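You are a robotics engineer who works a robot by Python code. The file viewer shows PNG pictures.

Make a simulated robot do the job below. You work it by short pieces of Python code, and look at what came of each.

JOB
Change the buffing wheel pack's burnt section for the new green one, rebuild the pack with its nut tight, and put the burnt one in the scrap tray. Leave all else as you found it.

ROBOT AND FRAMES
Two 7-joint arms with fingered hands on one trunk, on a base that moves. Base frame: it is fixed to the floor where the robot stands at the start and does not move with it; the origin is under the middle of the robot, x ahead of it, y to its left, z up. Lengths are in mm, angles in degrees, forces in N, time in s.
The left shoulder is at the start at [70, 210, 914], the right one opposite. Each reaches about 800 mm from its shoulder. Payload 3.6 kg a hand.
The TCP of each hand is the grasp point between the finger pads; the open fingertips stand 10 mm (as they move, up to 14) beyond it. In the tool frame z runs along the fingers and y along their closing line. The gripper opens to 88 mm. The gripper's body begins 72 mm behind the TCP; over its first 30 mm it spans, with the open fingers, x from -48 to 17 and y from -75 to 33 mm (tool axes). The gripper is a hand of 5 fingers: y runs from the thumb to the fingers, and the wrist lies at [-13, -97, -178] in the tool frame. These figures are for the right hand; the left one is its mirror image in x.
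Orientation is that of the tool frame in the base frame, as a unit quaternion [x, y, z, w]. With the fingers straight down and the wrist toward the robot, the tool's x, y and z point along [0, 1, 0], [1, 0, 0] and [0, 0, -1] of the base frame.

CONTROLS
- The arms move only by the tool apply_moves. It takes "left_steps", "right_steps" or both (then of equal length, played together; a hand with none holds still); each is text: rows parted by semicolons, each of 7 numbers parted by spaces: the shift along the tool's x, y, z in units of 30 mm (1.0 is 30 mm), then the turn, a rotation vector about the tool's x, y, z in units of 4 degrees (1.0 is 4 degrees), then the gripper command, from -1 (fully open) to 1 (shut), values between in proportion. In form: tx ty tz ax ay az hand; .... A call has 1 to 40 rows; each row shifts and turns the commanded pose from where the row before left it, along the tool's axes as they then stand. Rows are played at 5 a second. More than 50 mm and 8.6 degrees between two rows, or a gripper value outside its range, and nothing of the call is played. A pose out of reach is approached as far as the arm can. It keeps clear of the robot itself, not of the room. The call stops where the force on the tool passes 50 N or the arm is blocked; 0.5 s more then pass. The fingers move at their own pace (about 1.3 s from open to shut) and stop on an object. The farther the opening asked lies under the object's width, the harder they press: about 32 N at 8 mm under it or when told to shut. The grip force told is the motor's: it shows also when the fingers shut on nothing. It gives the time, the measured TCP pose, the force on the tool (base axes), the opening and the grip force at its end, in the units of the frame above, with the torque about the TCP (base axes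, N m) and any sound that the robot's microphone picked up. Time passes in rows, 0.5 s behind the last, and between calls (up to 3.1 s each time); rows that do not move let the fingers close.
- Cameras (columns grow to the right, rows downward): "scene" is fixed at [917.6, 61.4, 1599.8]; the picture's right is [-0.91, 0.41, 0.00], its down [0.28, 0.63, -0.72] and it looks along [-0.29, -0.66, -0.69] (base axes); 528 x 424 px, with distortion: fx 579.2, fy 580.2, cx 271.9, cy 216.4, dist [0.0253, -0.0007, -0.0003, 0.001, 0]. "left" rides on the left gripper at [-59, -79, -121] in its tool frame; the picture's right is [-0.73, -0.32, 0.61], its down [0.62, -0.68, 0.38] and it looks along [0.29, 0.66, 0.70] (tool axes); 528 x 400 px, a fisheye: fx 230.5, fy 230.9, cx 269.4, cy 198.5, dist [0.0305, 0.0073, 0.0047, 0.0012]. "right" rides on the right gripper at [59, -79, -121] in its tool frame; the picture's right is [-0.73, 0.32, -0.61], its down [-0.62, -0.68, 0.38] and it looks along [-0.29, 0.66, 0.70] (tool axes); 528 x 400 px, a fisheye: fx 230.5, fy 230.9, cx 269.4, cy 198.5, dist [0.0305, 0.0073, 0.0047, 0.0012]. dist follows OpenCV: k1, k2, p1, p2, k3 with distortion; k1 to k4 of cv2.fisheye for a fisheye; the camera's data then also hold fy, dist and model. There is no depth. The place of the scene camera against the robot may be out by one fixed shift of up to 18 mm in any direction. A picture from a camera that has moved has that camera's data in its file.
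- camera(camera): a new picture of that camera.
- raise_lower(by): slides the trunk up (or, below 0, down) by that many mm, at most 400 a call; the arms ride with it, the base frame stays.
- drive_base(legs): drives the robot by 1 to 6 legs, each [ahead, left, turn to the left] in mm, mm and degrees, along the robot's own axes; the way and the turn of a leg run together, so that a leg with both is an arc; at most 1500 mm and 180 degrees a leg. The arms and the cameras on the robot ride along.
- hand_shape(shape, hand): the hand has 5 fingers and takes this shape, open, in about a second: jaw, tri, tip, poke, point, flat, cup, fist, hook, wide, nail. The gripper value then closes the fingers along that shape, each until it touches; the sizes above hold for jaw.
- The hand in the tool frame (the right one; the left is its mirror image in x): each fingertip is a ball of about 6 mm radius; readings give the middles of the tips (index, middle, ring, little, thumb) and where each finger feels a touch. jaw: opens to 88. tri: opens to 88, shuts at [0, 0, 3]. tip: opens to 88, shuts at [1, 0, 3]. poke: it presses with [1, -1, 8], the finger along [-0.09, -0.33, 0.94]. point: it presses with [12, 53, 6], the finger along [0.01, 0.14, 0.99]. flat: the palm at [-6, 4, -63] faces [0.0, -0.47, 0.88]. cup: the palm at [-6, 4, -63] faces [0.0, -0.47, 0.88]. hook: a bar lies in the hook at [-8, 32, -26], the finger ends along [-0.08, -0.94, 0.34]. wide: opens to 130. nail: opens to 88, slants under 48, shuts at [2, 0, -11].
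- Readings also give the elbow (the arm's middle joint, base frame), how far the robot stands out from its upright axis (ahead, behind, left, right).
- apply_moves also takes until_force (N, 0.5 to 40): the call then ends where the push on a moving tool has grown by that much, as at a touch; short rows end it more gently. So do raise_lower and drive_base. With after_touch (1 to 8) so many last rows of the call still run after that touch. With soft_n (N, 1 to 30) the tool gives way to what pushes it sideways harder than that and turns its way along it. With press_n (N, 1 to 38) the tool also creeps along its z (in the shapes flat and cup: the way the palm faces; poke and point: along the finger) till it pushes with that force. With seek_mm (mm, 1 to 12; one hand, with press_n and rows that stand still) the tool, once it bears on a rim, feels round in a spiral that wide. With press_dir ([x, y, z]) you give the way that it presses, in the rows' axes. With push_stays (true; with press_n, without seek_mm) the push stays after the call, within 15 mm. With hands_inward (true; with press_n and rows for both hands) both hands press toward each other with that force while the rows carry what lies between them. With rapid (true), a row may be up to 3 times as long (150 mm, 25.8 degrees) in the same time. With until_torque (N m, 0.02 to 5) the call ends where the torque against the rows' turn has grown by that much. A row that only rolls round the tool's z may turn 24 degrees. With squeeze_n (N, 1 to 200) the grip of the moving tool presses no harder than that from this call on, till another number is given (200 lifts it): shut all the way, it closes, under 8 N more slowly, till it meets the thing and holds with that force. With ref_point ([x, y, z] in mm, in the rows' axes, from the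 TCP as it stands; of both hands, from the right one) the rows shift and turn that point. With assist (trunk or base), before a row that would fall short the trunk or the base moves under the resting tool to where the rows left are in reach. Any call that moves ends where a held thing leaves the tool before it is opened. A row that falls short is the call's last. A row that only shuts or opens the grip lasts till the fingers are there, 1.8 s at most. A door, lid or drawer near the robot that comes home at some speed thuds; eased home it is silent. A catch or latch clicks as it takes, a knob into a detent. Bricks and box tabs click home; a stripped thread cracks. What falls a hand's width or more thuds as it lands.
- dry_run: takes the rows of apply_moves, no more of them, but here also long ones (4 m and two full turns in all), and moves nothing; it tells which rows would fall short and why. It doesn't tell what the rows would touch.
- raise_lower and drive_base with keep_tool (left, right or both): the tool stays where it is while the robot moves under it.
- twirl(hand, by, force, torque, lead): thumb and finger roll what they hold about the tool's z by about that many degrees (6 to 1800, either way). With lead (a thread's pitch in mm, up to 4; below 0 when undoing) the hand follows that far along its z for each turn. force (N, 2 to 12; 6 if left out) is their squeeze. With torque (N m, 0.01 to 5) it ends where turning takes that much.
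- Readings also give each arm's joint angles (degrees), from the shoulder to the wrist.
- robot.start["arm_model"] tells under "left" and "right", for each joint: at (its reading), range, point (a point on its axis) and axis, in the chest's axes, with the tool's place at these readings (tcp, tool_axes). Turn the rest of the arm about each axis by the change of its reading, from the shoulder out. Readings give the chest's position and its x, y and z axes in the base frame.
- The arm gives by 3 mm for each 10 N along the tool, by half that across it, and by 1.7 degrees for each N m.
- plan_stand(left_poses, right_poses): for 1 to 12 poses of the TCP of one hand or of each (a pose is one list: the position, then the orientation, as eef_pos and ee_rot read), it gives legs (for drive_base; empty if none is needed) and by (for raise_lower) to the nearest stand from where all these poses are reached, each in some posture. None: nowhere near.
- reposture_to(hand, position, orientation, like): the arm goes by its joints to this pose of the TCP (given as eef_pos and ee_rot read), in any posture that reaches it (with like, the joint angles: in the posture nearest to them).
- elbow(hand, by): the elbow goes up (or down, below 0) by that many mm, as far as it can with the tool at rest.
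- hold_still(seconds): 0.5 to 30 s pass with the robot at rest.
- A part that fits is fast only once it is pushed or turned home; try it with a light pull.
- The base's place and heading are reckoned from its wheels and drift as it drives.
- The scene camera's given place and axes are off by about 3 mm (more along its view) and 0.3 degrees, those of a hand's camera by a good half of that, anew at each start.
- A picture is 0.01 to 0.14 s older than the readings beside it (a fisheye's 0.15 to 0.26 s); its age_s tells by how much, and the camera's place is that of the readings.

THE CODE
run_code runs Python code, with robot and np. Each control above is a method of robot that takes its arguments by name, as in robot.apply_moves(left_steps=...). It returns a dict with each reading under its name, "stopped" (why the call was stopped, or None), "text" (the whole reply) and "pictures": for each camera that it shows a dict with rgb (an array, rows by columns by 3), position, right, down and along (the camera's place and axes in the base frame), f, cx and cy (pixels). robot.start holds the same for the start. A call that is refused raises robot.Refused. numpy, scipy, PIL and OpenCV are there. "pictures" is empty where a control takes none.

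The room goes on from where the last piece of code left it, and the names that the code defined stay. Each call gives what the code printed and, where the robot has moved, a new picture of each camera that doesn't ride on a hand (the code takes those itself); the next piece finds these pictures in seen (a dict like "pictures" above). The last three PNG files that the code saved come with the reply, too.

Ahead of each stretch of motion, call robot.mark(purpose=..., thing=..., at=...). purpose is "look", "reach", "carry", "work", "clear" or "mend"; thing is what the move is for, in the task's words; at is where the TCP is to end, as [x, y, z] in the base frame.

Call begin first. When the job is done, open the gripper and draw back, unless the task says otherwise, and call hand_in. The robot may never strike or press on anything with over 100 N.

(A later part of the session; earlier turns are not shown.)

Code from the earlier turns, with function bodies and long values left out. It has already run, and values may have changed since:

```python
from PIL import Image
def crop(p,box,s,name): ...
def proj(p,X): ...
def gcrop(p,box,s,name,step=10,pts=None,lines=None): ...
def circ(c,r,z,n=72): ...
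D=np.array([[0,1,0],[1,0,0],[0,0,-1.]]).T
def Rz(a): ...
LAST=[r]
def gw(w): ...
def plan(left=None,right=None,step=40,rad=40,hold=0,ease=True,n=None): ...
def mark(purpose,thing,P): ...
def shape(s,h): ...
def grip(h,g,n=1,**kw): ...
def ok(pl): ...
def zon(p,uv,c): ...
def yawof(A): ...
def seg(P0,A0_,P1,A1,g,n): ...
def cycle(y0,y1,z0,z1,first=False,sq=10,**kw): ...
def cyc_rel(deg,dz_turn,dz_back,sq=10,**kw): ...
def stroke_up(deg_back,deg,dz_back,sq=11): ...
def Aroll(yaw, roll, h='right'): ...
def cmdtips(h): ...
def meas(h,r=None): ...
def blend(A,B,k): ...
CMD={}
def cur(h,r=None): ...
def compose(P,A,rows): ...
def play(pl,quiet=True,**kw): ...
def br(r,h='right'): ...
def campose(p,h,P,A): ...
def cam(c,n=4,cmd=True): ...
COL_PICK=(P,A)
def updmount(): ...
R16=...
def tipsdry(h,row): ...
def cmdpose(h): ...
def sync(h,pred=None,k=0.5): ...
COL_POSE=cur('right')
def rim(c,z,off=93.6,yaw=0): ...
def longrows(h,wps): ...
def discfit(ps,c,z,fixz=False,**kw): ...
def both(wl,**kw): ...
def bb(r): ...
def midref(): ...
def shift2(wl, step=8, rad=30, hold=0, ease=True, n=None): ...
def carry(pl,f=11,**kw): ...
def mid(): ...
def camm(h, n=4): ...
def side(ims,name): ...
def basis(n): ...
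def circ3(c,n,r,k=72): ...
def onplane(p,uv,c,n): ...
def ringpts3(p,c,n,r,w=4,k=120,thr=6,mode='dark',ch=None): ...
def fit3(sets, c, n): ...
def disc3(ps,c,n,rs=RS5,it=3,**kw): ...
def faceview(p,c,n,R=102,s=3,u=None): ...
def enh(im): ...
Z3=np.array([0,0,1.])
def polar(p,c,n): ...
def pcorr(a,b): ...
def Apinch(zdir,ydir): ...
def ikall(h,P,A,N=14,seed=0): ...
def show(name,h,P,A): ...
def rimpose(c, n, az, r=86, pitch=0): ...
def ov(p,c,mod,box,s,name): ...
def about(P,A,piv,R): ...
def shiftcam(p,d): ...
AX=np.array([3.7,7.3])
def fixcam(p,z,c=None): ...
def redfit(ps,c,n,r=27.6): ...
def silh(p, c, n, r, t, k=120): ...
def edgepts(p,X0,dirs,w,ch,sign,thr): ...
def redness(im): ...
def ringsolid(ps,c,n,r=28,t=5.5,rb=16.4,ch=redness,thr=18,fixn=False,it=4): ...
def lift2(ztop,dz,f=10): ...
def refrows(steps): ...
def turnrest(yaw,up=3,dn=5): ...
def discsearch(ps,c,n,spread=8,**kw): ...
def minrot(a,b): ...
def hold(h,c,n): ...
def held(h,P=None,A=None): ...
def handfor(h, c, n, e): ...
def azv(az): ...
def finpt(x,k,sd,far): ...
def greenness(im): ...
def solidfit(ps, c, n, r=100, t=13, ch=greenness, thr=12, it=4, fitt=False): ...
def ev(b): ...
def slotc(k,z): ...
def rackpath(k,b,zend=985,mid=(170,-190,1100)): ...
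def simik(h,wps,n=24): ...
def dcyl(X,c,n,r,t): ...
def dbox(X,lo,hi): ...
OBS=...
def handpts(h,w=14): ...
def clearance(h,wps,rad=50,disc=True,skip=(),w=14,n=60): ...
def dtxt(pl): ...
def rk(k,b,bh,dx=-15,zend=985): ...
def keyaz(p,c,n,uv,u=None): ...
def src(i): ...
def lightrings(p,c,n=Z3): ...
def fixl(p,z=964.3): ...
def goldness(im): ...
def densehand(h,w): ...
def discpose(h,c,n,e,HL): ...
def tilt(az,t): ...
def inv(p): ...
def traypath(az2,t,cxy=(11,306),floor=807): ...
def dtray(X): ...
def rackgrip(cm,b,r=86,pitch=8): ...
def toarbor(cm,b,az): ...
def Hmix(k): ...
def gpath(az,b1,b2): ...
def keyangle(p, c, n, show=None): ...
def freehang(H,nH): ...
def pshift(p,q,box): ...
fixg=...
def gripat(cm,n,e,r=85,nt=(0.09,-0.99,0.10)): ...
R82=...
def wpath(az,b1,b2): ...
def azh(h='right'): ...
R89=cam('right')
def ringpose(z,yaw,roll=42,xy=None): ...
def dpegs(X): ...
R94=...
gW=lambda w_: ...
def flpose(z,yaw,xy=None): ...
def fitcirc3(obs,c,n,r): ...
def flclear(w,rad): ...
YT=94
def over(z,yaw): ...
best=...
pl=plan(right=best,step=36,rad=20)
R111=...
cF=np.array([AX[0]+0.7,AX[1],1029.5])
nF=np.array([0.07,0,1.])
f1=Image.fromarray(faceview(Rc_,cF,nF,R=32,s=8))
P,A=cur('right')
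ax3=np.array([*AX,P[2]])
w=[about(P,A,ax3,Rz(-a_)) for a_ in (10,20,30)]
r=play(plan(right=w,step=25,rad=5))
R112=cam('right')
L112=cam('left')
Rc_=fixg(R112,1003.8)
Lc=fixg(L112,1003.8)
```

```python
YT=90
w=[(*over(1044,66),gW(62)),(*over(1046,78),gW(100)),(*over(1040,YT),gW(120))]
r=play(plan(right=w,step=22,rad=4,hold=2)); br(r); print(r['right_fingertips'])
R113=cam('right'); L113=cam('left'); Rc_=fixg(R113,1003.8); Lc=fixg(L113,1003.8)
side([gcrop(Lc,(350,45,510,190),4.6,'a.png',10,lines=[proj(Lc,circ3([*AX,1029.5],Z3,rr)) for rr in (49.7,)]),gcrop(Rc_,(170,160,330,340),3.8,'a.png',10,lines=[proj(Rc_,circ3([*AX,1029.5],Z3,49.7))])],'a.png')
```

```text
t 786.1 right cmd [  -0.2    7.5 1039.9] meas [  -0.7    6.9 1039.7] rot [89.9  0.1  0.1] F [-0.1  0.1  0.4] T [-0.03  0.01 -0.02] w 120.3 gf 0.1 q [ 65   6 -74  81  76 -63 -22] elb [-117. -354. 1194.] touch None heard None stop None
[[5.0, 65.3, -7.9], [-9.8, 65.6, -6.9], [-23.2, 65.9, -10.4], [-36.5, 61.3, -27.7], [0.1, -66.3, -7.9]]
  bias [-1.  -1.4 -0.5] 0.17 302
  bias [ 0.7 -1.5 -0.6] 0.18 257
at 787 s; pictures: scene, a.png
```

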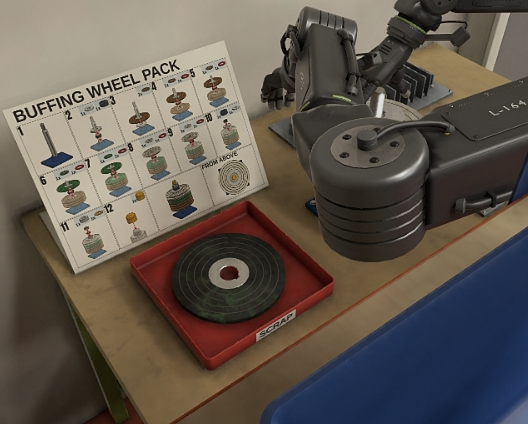

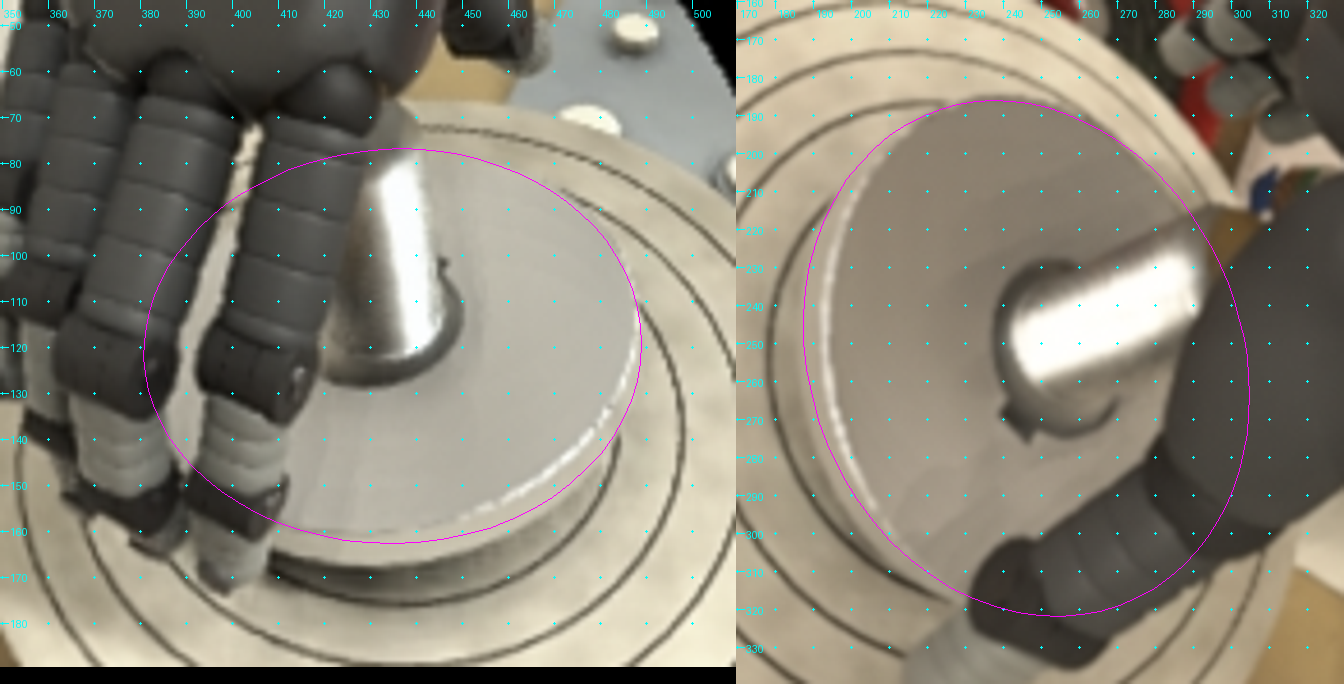

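```python
pL=np.array([(410,530),(480,515),(560,470),(610,410),(635,340),(630,270),(600,215),(540,165)])/4.6+[350,45]-.5
pR=(np.array([(828,320),(835,235),(865,165),(920,118),(1000,98),(1080,115),(1150,160),(1190,205),(835,420),(860,490),(890,540)])-[736,0])/3.8+[170,160]-.5
c,n,e=fitcirc3([(Lc,pL),(Rc_,pR)],np.array([4,7,1029.]),np.array([0.1,0,1]),49.4); print(c,n,e)
Image.fromarray(faceview(Rc_,c,n,R=32,s=10)).save('b.png')
side([gcrop(Lc,(350,45,510,190),4.6,'a.png',0,lines=[proj(Lc,circ3(c,n,rr)) for rr in (49.4,16.4)]),gcrop(Rc_,(170,160,330,340),3.8,'a.png',0,lines=[proj(Rc_,circ3(c,n,rr)) for rr in (49.4,16.4)])],'a.png')
```

```text
[   4.49    6.86 1032.42] [0.05 0.02 1.  ] 0.6768746631971809
at 787 s; pictures: b.png, a.png
```

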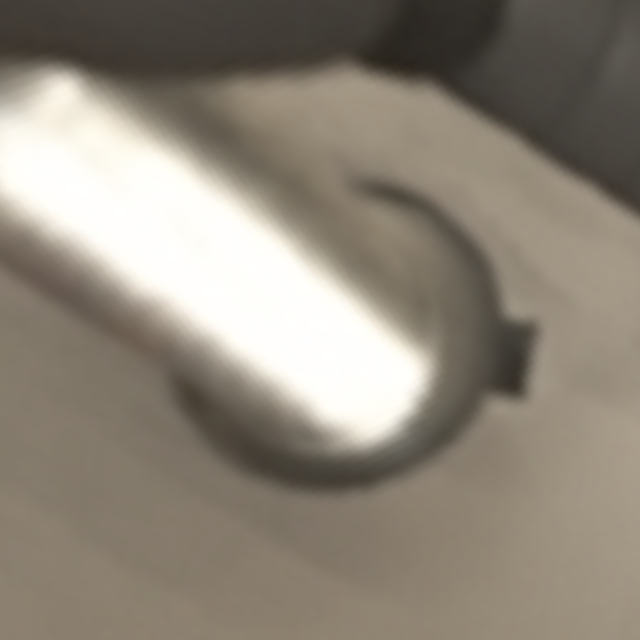

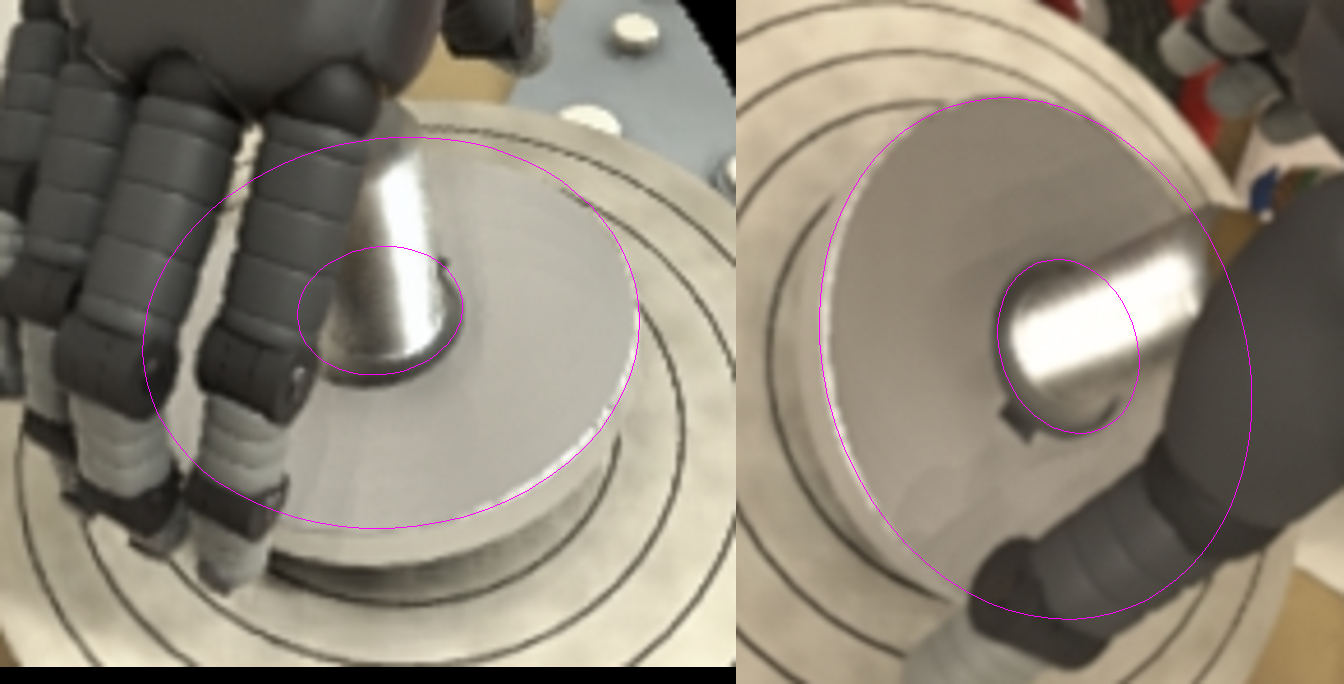

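```python
def over(z,yaw,off=(-4,-1.2,0)): A=Rz(yaw)@D; return np.array([*AX,z])-A@np.array(off,float),A
r=play(plan(right=[(*over(1026.3,YT),gW(114))],step=6),until_force=4); br(r)
r=grip('right',gW(78),squeeze_n=16); br(r); print(r['right_fingertips'])
w=[over(1028,YT-4)]+[over(1028,y_) for y_ in np.linspace(YT-15,YT-78,6)]
pl=plan(right=w,step=36,rad=5)
if ok(pl):
    mark('mend','flange',w[-1][0]); r=play(pl,until_torque=0.5); br(r); print(r['right_fingertips'])
R114=cam('right'); L114=cam('left'); Rc_=fixg(R114,1003.8); Lc=fixg(L114,1003.8); cF=np.array([*AX,1032.3])
side([gcrop(Lc,(350,45,510,190),4.6,'a.png',10,lines=[proj(Lc,circ3(cF,Z3,rr)) for rr in (49.4,)]),gcrop(Rc_,(170,160,330,340),3.8,'a.png',10,lines=[proj(Rc_,circ3(cF,Z3,49.4))])],'a.png')
side([Image.fromarray(faceview(p,cF,Z3,R=32,s=10)) for p in (Lc,Rc_)],'b.png')
```

```text
t 790.1 right cmd [  -0.4    8.7 1026.1] meas [  -0.1    9.1 1025.9] rot [89.7  0.1  0.1] F [0.7 0.1 0.2] T [-0.02  0.02 -0.03] w 113.4 gf 0.1 q [ 64   6 -76  79  76 -61 -23] elb [-117. -355. 1193.] touch None heard None stop stopped in row 3 (right hand): the force on the tool changed by as much as was asked; the commanded pose now lies on the row's line, as far along as the tool got
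t 791.6 right cmd [  -0.4    8.5 1026. ] meas [  -1.2    8.6 1026.3] rot [89.9  0.1  0.1] F [ 0.2 -0.8  0.6] T [-0.01  0.   -0.03] w 94.1 gf 15.9 q [ 64   6 -76  79  77 -61 -23] elb [-116. -355. 1191.] touch [[4.8, 48.6, -3.9], [-11.1, 47.6, 1.3], [-21.9, 45.7, 0.7], None, [1.2, -51.0, -2.6]] heard None stop None
[[4.9, 52.4, 1.0], [-10.6, 52.1, 1.5], [-22.6, 50.2, 0.0], [-36.8, 44.8, -15.1], [0.6, -55.1, -1.0]]
t 795.1 right cmd [   4.2   11.5 1028.1] meas [   2.6   10.8 1027.9] rot [12.2 -0.   0.2] F [-3.2 -0.3 -0.4] T [-0.01  0.    0.1 ] w 86.7 gf 15.7 q [ 75  -1 -95  90  38 -81  86] elb [-101. -315. 1236.] touch [[5.0, 48.7, -3.4], [-9.2, 49.7, 1.4], [-22.4, 45.5, 1.1], None, [0.6, -50.8, 0.2]] heard None stop None
[[4.9, 52.4, 1.0], [-8.9, 52.6, 2.3], [-23.1, 49.5, 1.2], [-36.8, 44.8, -15.1], [1.1, -53.4, 0.2]]
  bias [-0.3  1.4 -0.3] 0.17 313
  bias [ 1.1 -1.5 -0.6] 0.18 281
at 796 s; pictures: scene, a.png, b.png
```

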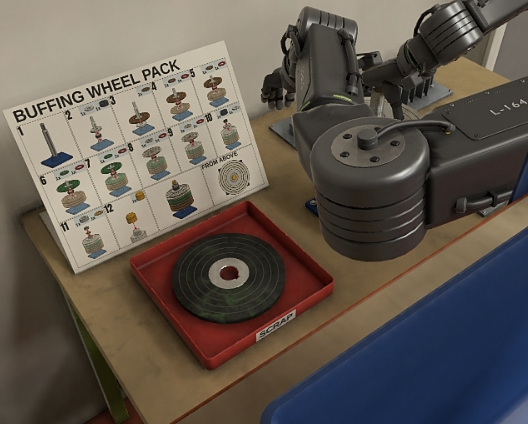

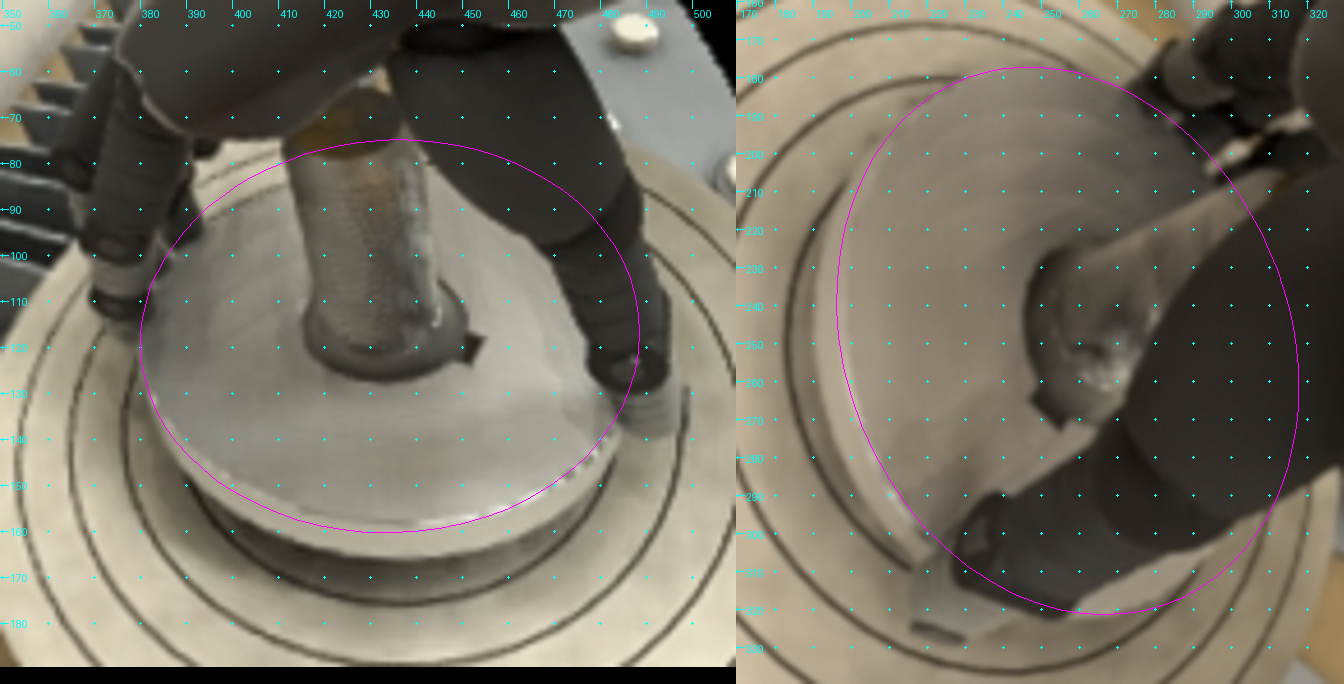

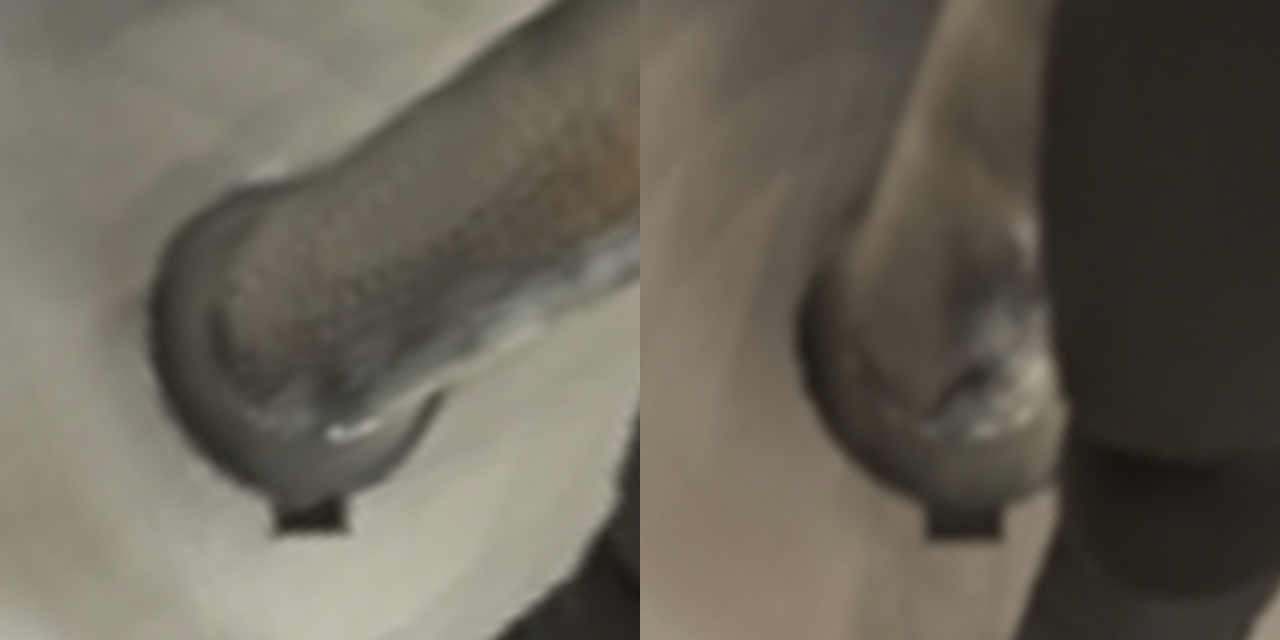

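```python
P,A=cur('right')
r=play(plan(right=[(P+[-1.2,0,-2],A)],step=1.2,ease=False),until_force=3); br(r)
r=grip('right',gW(116)); br(r)
R115=cam('right'); L115=cam('left'); Rc_=fixg(R115,1003.8); Lc=fixg(L115,1003.8); cF=np.array([*AX,1013.8])
side([gcrop(Lc,(350,45,510,190),4.6,'a.png',10,lines=[proj(Lc,circ3(cF,Z3,rr)) for rr in (49.4,)]),gcrop(Rc_,(170,160,330,340),3.8,'a.png',10,lines=[proj(Rc_,circ3(cF,Z3,49.4))])],'a.png')
```

```text
t 798.2 right cmd [   3.    11.2 1026.1] meas [   2.9   11.6 1027.1] rot [12.1  0.1  0.1] F [-0.8  0.7  0.9] T [-0.02  0.01 -0.01] w 85.0 gf 16.3 q [ 75  -2 -95  90  38 -81  86] elb [-101. -312. 1237.] touch [[5.5, 47.7, -2.1], [-8.7, 48.7, 2.0], [-21.7, 46.3, 0.6], None, [0.5, -50.5, 0.3]] heard None stop None
t 799.8 right cmd [   3.    11.1 1026.1] meas [   3.3   12.3 1027.2] rot [12.1  0.1  0.1] F [0.5 0.6 0. ] T [-0.   -0.02  0.01] w 115.6 gf 0.2 q [ 75  -2 -95  90  38 -81  86] elb [-106. -316. 1236.] touch None heard None stop None
  bias [-1.   0.8 -0.8] 0.18 305
  bias [ 0.7 -1.5 -0.6] 0.18 314
at 800 s; pictures: scene, a.png
```

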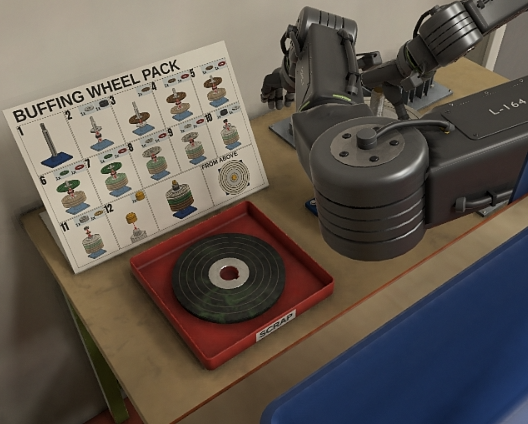

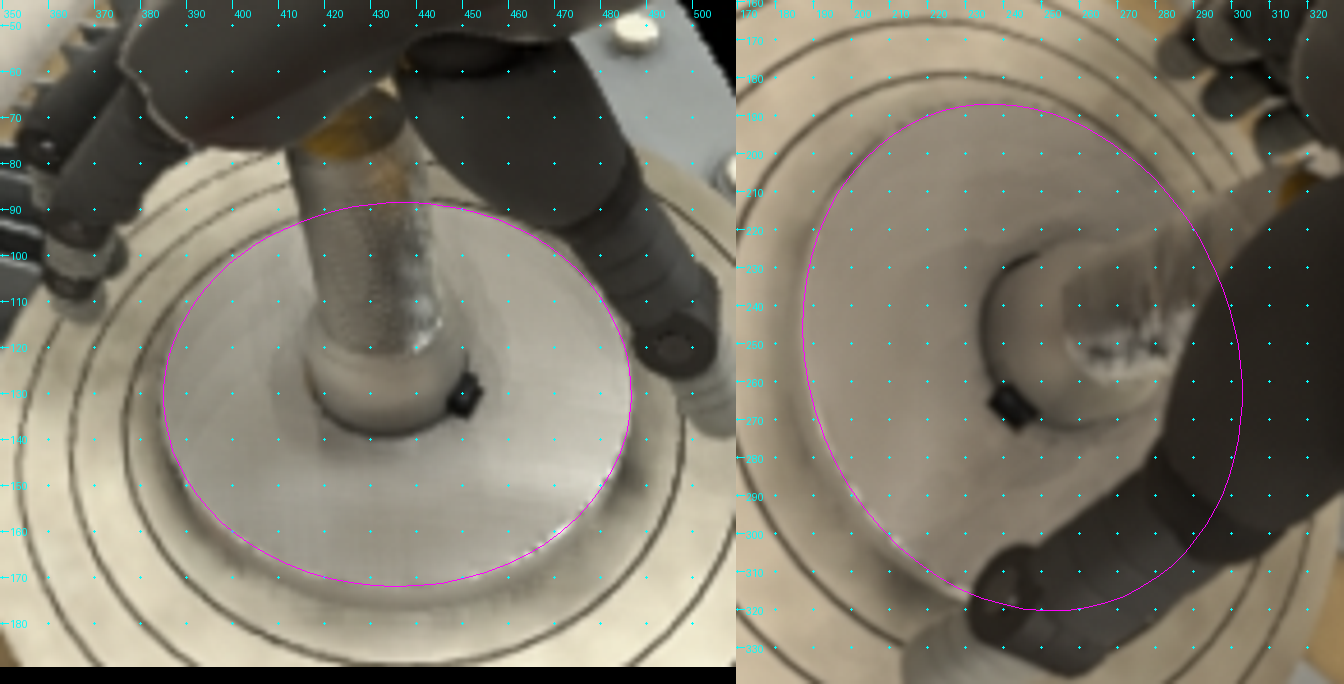

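```python
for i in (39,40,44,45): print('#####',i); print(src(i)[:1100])
print(COL_POSE[0],COL_PICK[0],yawof(COL_PICK[1]),yawof(COL_POSE[1]))
side([gcrop(p,tuple(int(v) for v in np.r_[proj(p,np.array([152,-193,820.]))-32,proj(p,np.array([152,-193,820.]))+32]),7,'a.png',0,lines=[proj(p,circ((152,-193),rr,z_)) for rr,z_ in ((25,827),(12.2,827),(25,803))]) for p in (R82,R94,R89)],'a.png')
```

```text
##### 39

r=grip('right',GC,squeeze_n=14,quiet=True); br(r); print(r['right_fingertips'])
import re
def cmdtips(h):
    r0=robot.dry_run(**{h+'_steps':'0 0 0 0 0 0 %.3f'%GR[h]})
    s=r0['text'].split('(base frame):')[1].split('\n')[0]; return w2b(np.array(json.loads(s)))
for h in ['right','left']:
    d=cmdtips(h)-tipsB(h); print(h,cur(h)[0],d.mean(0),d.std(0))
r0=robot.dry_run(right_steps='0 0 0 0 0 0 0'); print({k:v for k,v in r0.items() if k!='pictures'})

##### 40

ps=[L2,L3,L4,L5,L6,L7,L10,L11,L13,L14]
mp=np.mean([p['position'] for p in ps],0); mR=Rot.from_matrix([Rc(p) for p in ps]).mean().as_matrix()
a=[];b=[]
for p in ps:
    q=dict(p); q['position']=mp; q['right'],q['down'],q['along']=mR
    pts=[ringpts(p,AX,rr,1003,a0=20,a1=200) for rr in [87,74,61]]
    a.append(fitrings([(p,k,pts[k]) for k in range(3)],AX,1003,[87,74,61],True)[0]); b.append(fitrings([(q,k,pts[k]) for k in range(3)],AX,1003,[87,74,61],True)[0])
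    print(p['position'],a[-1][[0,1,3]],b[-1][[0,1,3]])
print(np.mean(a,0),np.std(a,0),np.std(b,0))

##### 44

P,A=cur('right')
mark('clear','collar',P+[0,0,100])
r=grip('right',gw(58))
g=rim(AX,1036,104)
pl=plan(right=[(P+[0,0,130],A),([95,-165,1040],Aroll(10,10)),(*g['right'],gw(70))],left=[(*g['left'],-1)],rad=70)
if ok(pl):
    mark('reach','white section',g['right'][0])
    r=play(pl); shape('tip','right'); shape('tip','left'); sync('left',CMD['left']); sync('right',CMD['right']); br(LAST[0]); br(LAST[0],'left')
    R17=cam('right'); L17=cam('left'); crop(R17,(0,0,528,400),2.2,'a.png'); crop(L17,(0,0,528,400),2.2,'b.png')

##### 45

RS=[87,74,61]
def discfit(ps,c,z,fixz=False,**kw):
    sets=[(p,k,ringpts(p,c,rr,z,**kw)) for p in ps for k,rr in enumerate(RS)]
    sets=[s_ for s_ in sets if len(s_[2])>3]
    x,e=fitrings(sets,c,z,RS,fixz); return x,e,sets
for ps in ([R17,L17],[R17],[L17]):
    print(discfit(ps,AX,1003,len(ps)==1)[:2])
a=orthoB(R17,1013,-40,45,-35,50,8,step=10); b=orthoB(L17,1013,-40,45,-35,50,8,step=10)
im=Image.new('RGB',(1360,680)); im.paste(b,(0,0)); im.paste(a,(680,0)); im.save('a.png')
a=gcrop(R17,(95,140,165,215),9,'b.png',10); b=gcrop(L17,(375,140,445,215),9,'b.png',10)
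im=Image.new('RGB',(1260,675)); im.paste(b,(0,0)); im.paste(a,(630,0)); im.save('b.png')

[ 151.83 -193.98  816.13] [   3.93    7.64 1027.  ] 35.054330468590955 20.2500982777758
at 800 s; pictures: a.png
```

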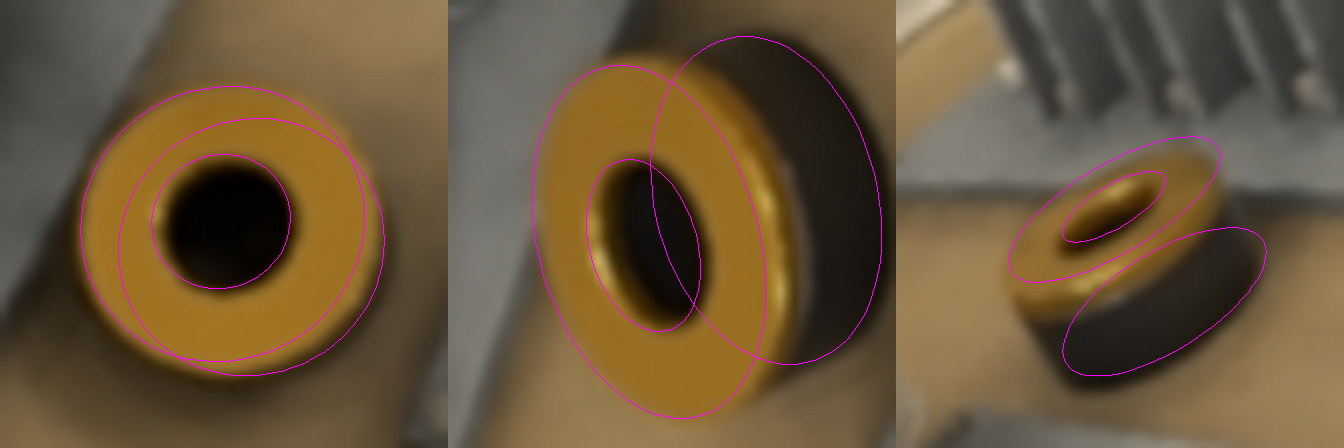

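```python
P,A=cur('right'); Pc_,Ac_=COL_POSE
OBS['pack']=lambda X:dcyl(X,(*AX,(1004+868)/2),Z3,100,1004-868)
w=[(P+[0,0,72],A,gW(110)),(np.array([70,-110,1095.]),blend(A,Ac_,.6),gW(88)),(Pc_+[0,0,150],Ac_,gW(88)),(Pc_+[0,0,48],Ac_,gW(88))]
cl=clearance('right',w,rad=40,disc=False,w=88,skip=('bench',)); print(cl)
pl=plan(right=w,step=40,rad=40)
if ok(pl) and min(v[0] for v in cl.values() if v[1]>0.05)>=8:
    mark('reach','collar',Pc_); r=play(pl); br(r); shape('tri','right'); sync('right',CMD['right'])
    R116=cam('right'); gcrop(R116,(160,170,330,340),5,'a.png',10,lines=[proj(R116,circ((151.8,-193.8),rr,z_)) for rr,z_ in ((25,827),(12.2,827),(25,803))])
```

```text
{('hand', 'arbor'): (33, np.float64(0.0)), ('hand', 'pack'): (14, np.float64(0.0)), ('hand', 'fins'): (-8, np.float64(1.0)), ('hand', 'pegs'): (44, np.float64(1.0))}
at 802 s; pictures: scene
```

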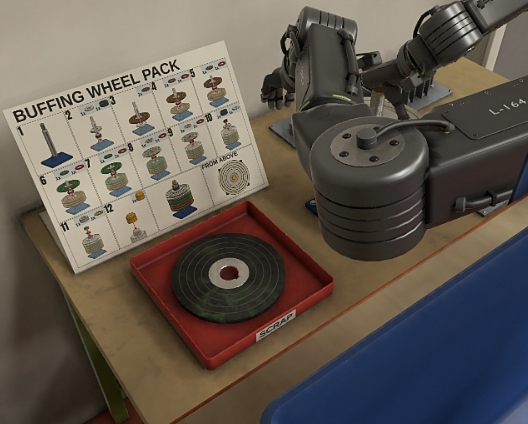

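```python
w=[(P+[0,0,72],A,gW(110)),(np.array([70,-110,1095.]),blend(A,Ac_,.6),gW(88)),(Pc_+[0,0,170],Ac_,gW(88)),(Pc_+[0,0,78],Ac_,gW(88))]
cl=clearance('right',w,rad=40,disc=False,w=88,skip=('bench',)); print(cl)
pl=plan(right=w,step=40,rad=40)
if ok(pl) and min(v[0] for v in cl.values() if v[1]>0.05)>=8:
    mark('reach','collar',Pc_); r=play(pl); br(r); shape('tri','right'); sync('right',CMD['right'])
    R116=cam('right'); gcrop(R116,(140,170,330,340),5,'a.png',10,lines=[proj(R116,circ((151.8,-193.8),rr,z_)) for rr,z_ in ((25,827),(12.2,827),(25,803))])
```

```text
{('hand', 'arbor'): (33, np.float64(0.0)), ('hand', 'pack'): (14, np.float64(0.0)), ('hand', 'fins'): (14, np.float64(1.0))}
t 807.7 right cmd [ 151.8 -194.1  894.2] meas [ 151.7 -194.4  893.3] rot [20.1 -0.4  8.3] F [-0.1 -0.5 -0.4] T [0.   0.01 0.01] w 88.0 gf 0.1 q [  74   20 -113   65   58  -24   55] elb [-110. -433. 1223.] touch None heard None stop None
[[7.0, 49.4, 1.6], [-7.5, 50.2, 3.1], [-20.9, -5.7, -42.4], [-30.7, -7.2, -47.2], [-0.5, -50.0, 1.1]] 85.9
at 809 s; pictures: scene, a.png
```

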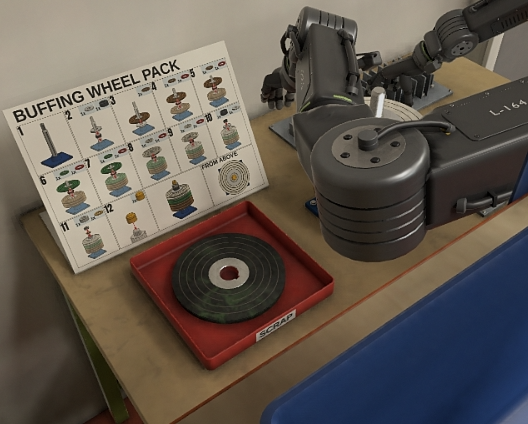

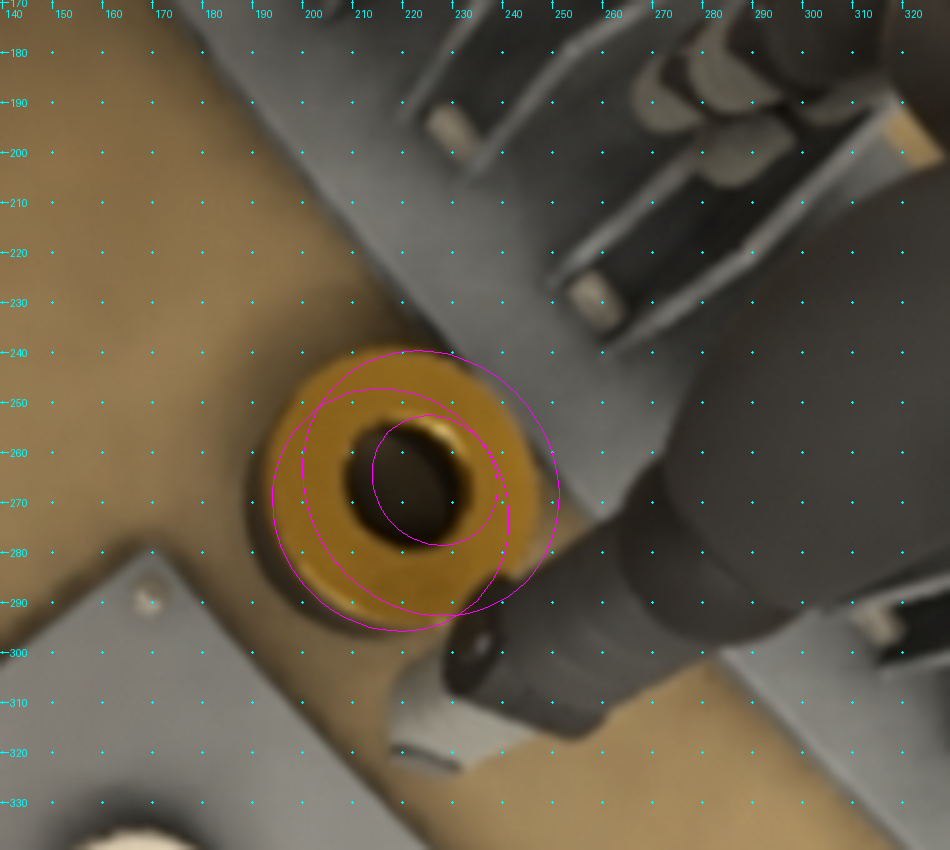

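```python
import inspect
R117=cam('right'); br(LAST[0])
def ov(p,c,box,s,name):
    L=[proj(p,circ(c,25,803)),proj(p,circ(c,25,823)),proj(p,circ(c,12.25,827))]
    return gcrop(p,box,s,name,10,lines=L)
u=proj(R117,[151.8,-193.8,820]); print(u)
b=(int(u[0]-50),int(u[1]-50),int(u[0]+50),int(u[1]+50))
crop(R117,b,9,'a.png'); ov(R117,(151.8,-193.8),b,9,'b.png')
u=proj(R16,[151.8,-193.8,820]); print(u)
b=(int(u[0]-70),int(u[1]-70),int(u[0]+70),int(u[1]+70))
ov(R16,(151.8,-193.8),b,6.5,'c.png')
```

```text
t 808.7 right cmd [ 151.7 -194.2  894.2] meas [ 151.6 -194.2  893.4] rot [20.1 -0.4  8.3] F [0.3 1.2 0.8] T [-0.01  0.    0.02] w 85.9 gf 0.1 q [  74   20 -113   65   58  -24   55] elb [-110. -433. 1223.] touch None heard None stop None
[224.1  267.15]
[264.41 240.18]
at 811 s; pictures: a.png, b.png, c.png
```

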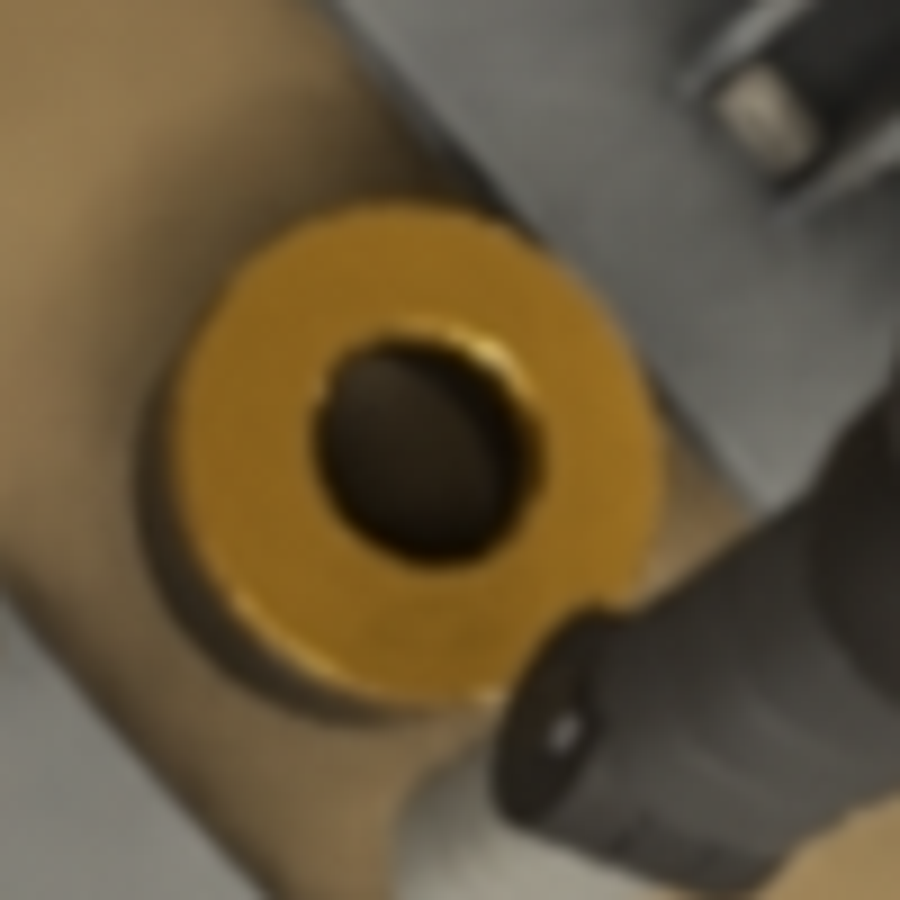

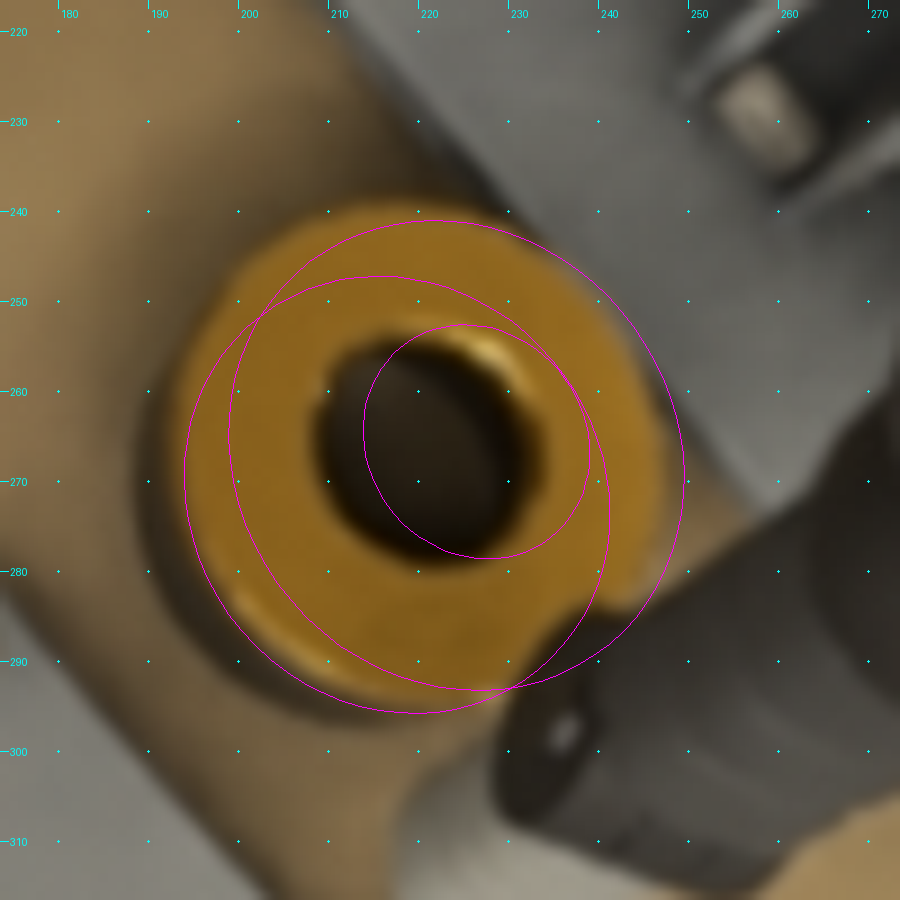

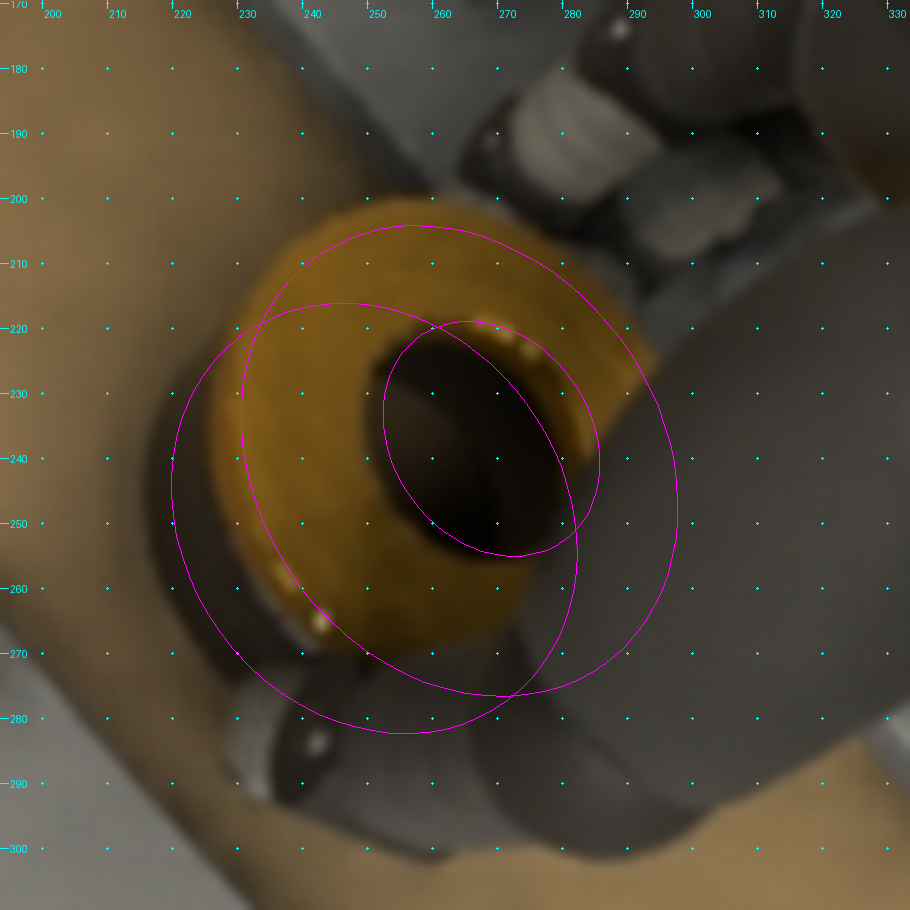

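```python
from scipy.optimize import least_squares
from scipy import ndimage as ndi
def edgefit(p,c,r,z,chan,sign,a0=0,a1=360,w=5,it=3):
    c=np.array(c,float)
    for k in range(it):
        pts=[]
        for a in np.radians(np.arange(a0,a1,6)):
            rr=np.linspace(r-w,r+w,61); X=np.c_[c[0]+rr*np.cos(a),c[1]+rr*np.sin(a),np.full(61,z)]
            uv=proj(p,X); v=ndi.map_coordinates(chan,[uv[:,1],uv[:,0]],order=3)
            g=sign*np.gradient(ndi.gaussian_filter1d(v,2)); j=g.argmax()
            if 3<j<57: pts.append(X[j,:2])
        pts=np.array(pts)
        s=least_squares(lambda x:np.hypot(*(pts-x[:2]).T)-x[2],[*c,r],loss='soft_l1',f_scale=0.3); c=s.x[:2]
    return s.x.round(2),np.median(abs(s.fun)).round(2),len(pts)
for nm,p in (('R117',R117),('R16',R16)):
    im=p['rgb'].astype(float); ch=(im[...,0]-im[...,2])/(im[...,0]+im[...,2]+20)
    print(nm,'outer',edgefit(p,(151,-190),26,826,ch,-1),'bore',edgefit(p,(151,-190),12.3,827,im[...,0],1,w=4))
print(R16['hand'],R117['hand'])
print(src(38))
```

```text
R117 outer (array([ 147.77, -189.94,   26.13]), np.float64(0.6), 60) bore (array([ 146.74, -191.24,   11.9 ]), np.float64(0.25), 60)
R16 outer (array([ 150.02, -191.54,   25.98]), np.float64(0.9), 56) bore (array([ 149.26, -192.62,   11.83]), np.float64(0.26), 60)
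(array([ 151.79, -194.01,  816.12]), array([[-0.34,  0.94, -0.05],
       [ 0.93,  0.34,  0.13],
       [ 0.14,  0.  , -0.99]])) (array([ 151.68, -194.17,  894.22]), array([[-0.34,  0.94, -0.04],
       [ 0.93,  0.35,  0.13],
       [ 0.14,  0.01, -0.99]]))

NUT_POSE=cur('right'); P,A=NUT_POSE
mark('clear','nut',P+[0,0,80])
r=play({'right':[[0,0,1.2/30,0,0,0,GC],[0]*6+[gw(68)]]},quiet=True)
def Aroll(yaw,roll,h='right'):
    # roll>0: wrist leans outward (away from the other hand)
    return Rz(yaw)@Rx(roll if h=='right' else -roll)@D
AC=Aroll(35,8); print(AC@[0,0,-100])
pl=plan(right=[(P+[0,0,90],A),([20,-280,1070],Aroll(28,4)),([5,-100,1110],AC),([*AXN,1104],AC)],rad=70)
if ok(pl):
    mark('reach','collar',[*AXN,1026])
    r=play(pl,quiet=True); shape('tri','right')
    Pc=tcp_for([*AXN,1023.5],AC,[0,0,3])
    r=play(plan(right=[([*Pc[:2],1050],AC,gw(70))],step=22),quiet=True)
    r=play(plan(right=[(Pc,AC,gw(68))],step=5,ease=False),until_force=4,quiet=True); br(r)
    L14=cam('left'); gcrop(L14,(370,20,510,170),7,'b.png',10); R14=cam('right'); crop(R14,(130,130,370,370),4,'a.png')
at 811 s; pictures: none, as the robot has not moved
```

```python
def edgepts(p,c,r,z,chan,sign,a0,a1,w=5):
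    pts=[]
    for a in np.radians(np.arange(a0,a1,4)):
        rr=np.linspace(r-w,r+w,61); X=np.c_[c[0]+rr*np.cos(a),c[1]+rr*np.sin(a),np.full(61,z)]
        uv=proj(p,X); v=ndi.map_coordinates(chan,[uv[:,1],uv[:,0]],order=3)
        g=sign*np.gradient(ndi.gaussian_filter1d(v,2)); j=g.argmax()
        if 3<j<57: pts.append(X[j,:2])
    return np.array(pts)
for nm,p,rng in (('R117',R117,(115,215)),('R16',R16,(115,170))):
    im=p['rgb'].astype(float)
    pts=edgepts(p,(148,-191),25,803,im[...,0],1,*rng,w=4)
    s=least_squares(lambda x:np.hypot(*(pts-x[:2]).T)-25,[148,-191],loss='soft_l1',f_scale=0.3); print(nm,s.x,np.median(abs(s.fun)),len(pts),p['position'])
c=(147,-191.2)
b=(174,217,274,317)
gcrop(R117,b,9,'b.png',10,lines=[proj(R117,circ(c,25,803)),proj(R117,circ(c,26,823)),proj(R117,circ(c,26,827)),proj(R117,circ(c,12.25,827))])
ACp=Aroll(20,8); Pg=np.array([149.5,-192.7,816.1])
print(clearance('right',[(Pg+[0,0,40],ACp),(Pg,ACp)],disc=False,w=66,skip=('bench',)))
```

```text
R117 [ 146.66 -190.83] 0.12693719112830948 25 [  62.63 -182.99 1021.94]
R16 [ 149.02 -192.25] 0.09666637334935935 14 [  63.2  -182.24  944.11]
{('hand', 'fins'): (-22, np.float64(0.93)), ('hand', 'pegs'): (30, np.float64(0.85))}
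at 811 s; pictures: b.png
```

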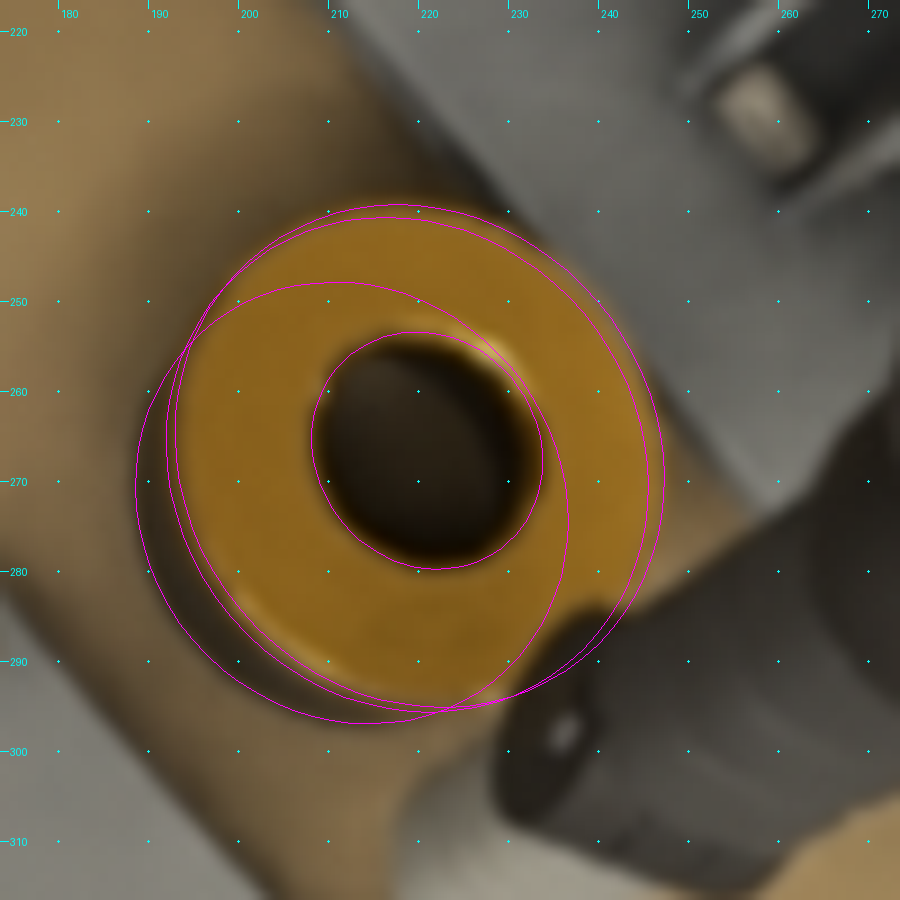

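```python
Pg=np.array([149.4,-192.6,816.1])
mark('reach','collar',Pg)
pl=plan(right=[(Pg+[0,0,52],ACp,gw(63)),(Pg+[0,0,22],ACp,gw(62))],step=12,rad=10)
if ok(pl):
    r=play(pl,until_force=5); br(r)
    if not r['stopped']:
        r=play(plan(right=[(Pg,ACp,gw(62))],step=5,ease=False),until_force=4); br(r)
        R118=cam('right')
        im=R118['rgb'].astype(float); print(edgefit(R118,(147,-191),12.3,827,im[...,0],1,w=4))
        crop(R118,(0,0,528,400),2.2,'a.png')
```

```text
t 814.0 right cmd [ 149.3 -192.5  838.2] meas [ 150.3 -193.5  836.7] rot [20.3  0.3  8. ] F [-0.1  0.4  0.8] T [0.01 0.02 0.  ] w 63.7 gf 0.0 q [  67   14 -114   51   64  -18   48] elb [-121. -403. 1186.] touch None heard None stop None
t 815.9 right cmd [ 149.4 -192.2  819.4] meas [ 152.1 -191.4  819.5] rot [20.2  0.1  7.9] F [-0.8 -0.1  2.9] T [-0.02 -0.08  0.02] w 63.7 gf 0.1 q [  64   11 -114   44   71  -15   40] elb [-125. -385. 1175.] touch [None, [-11.2, 36.1, 9.2], None, None, None] heard None stop stopped in row 5 (right hand): the force on the tool changed by as much as was asked; the commanded pose now lies on the row's line, as far along as the tool got
(array([ 144.28, -191.29,   11.68]), np.float64(0.19), 60)
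at 816 s; pictures: scene, a.png
```

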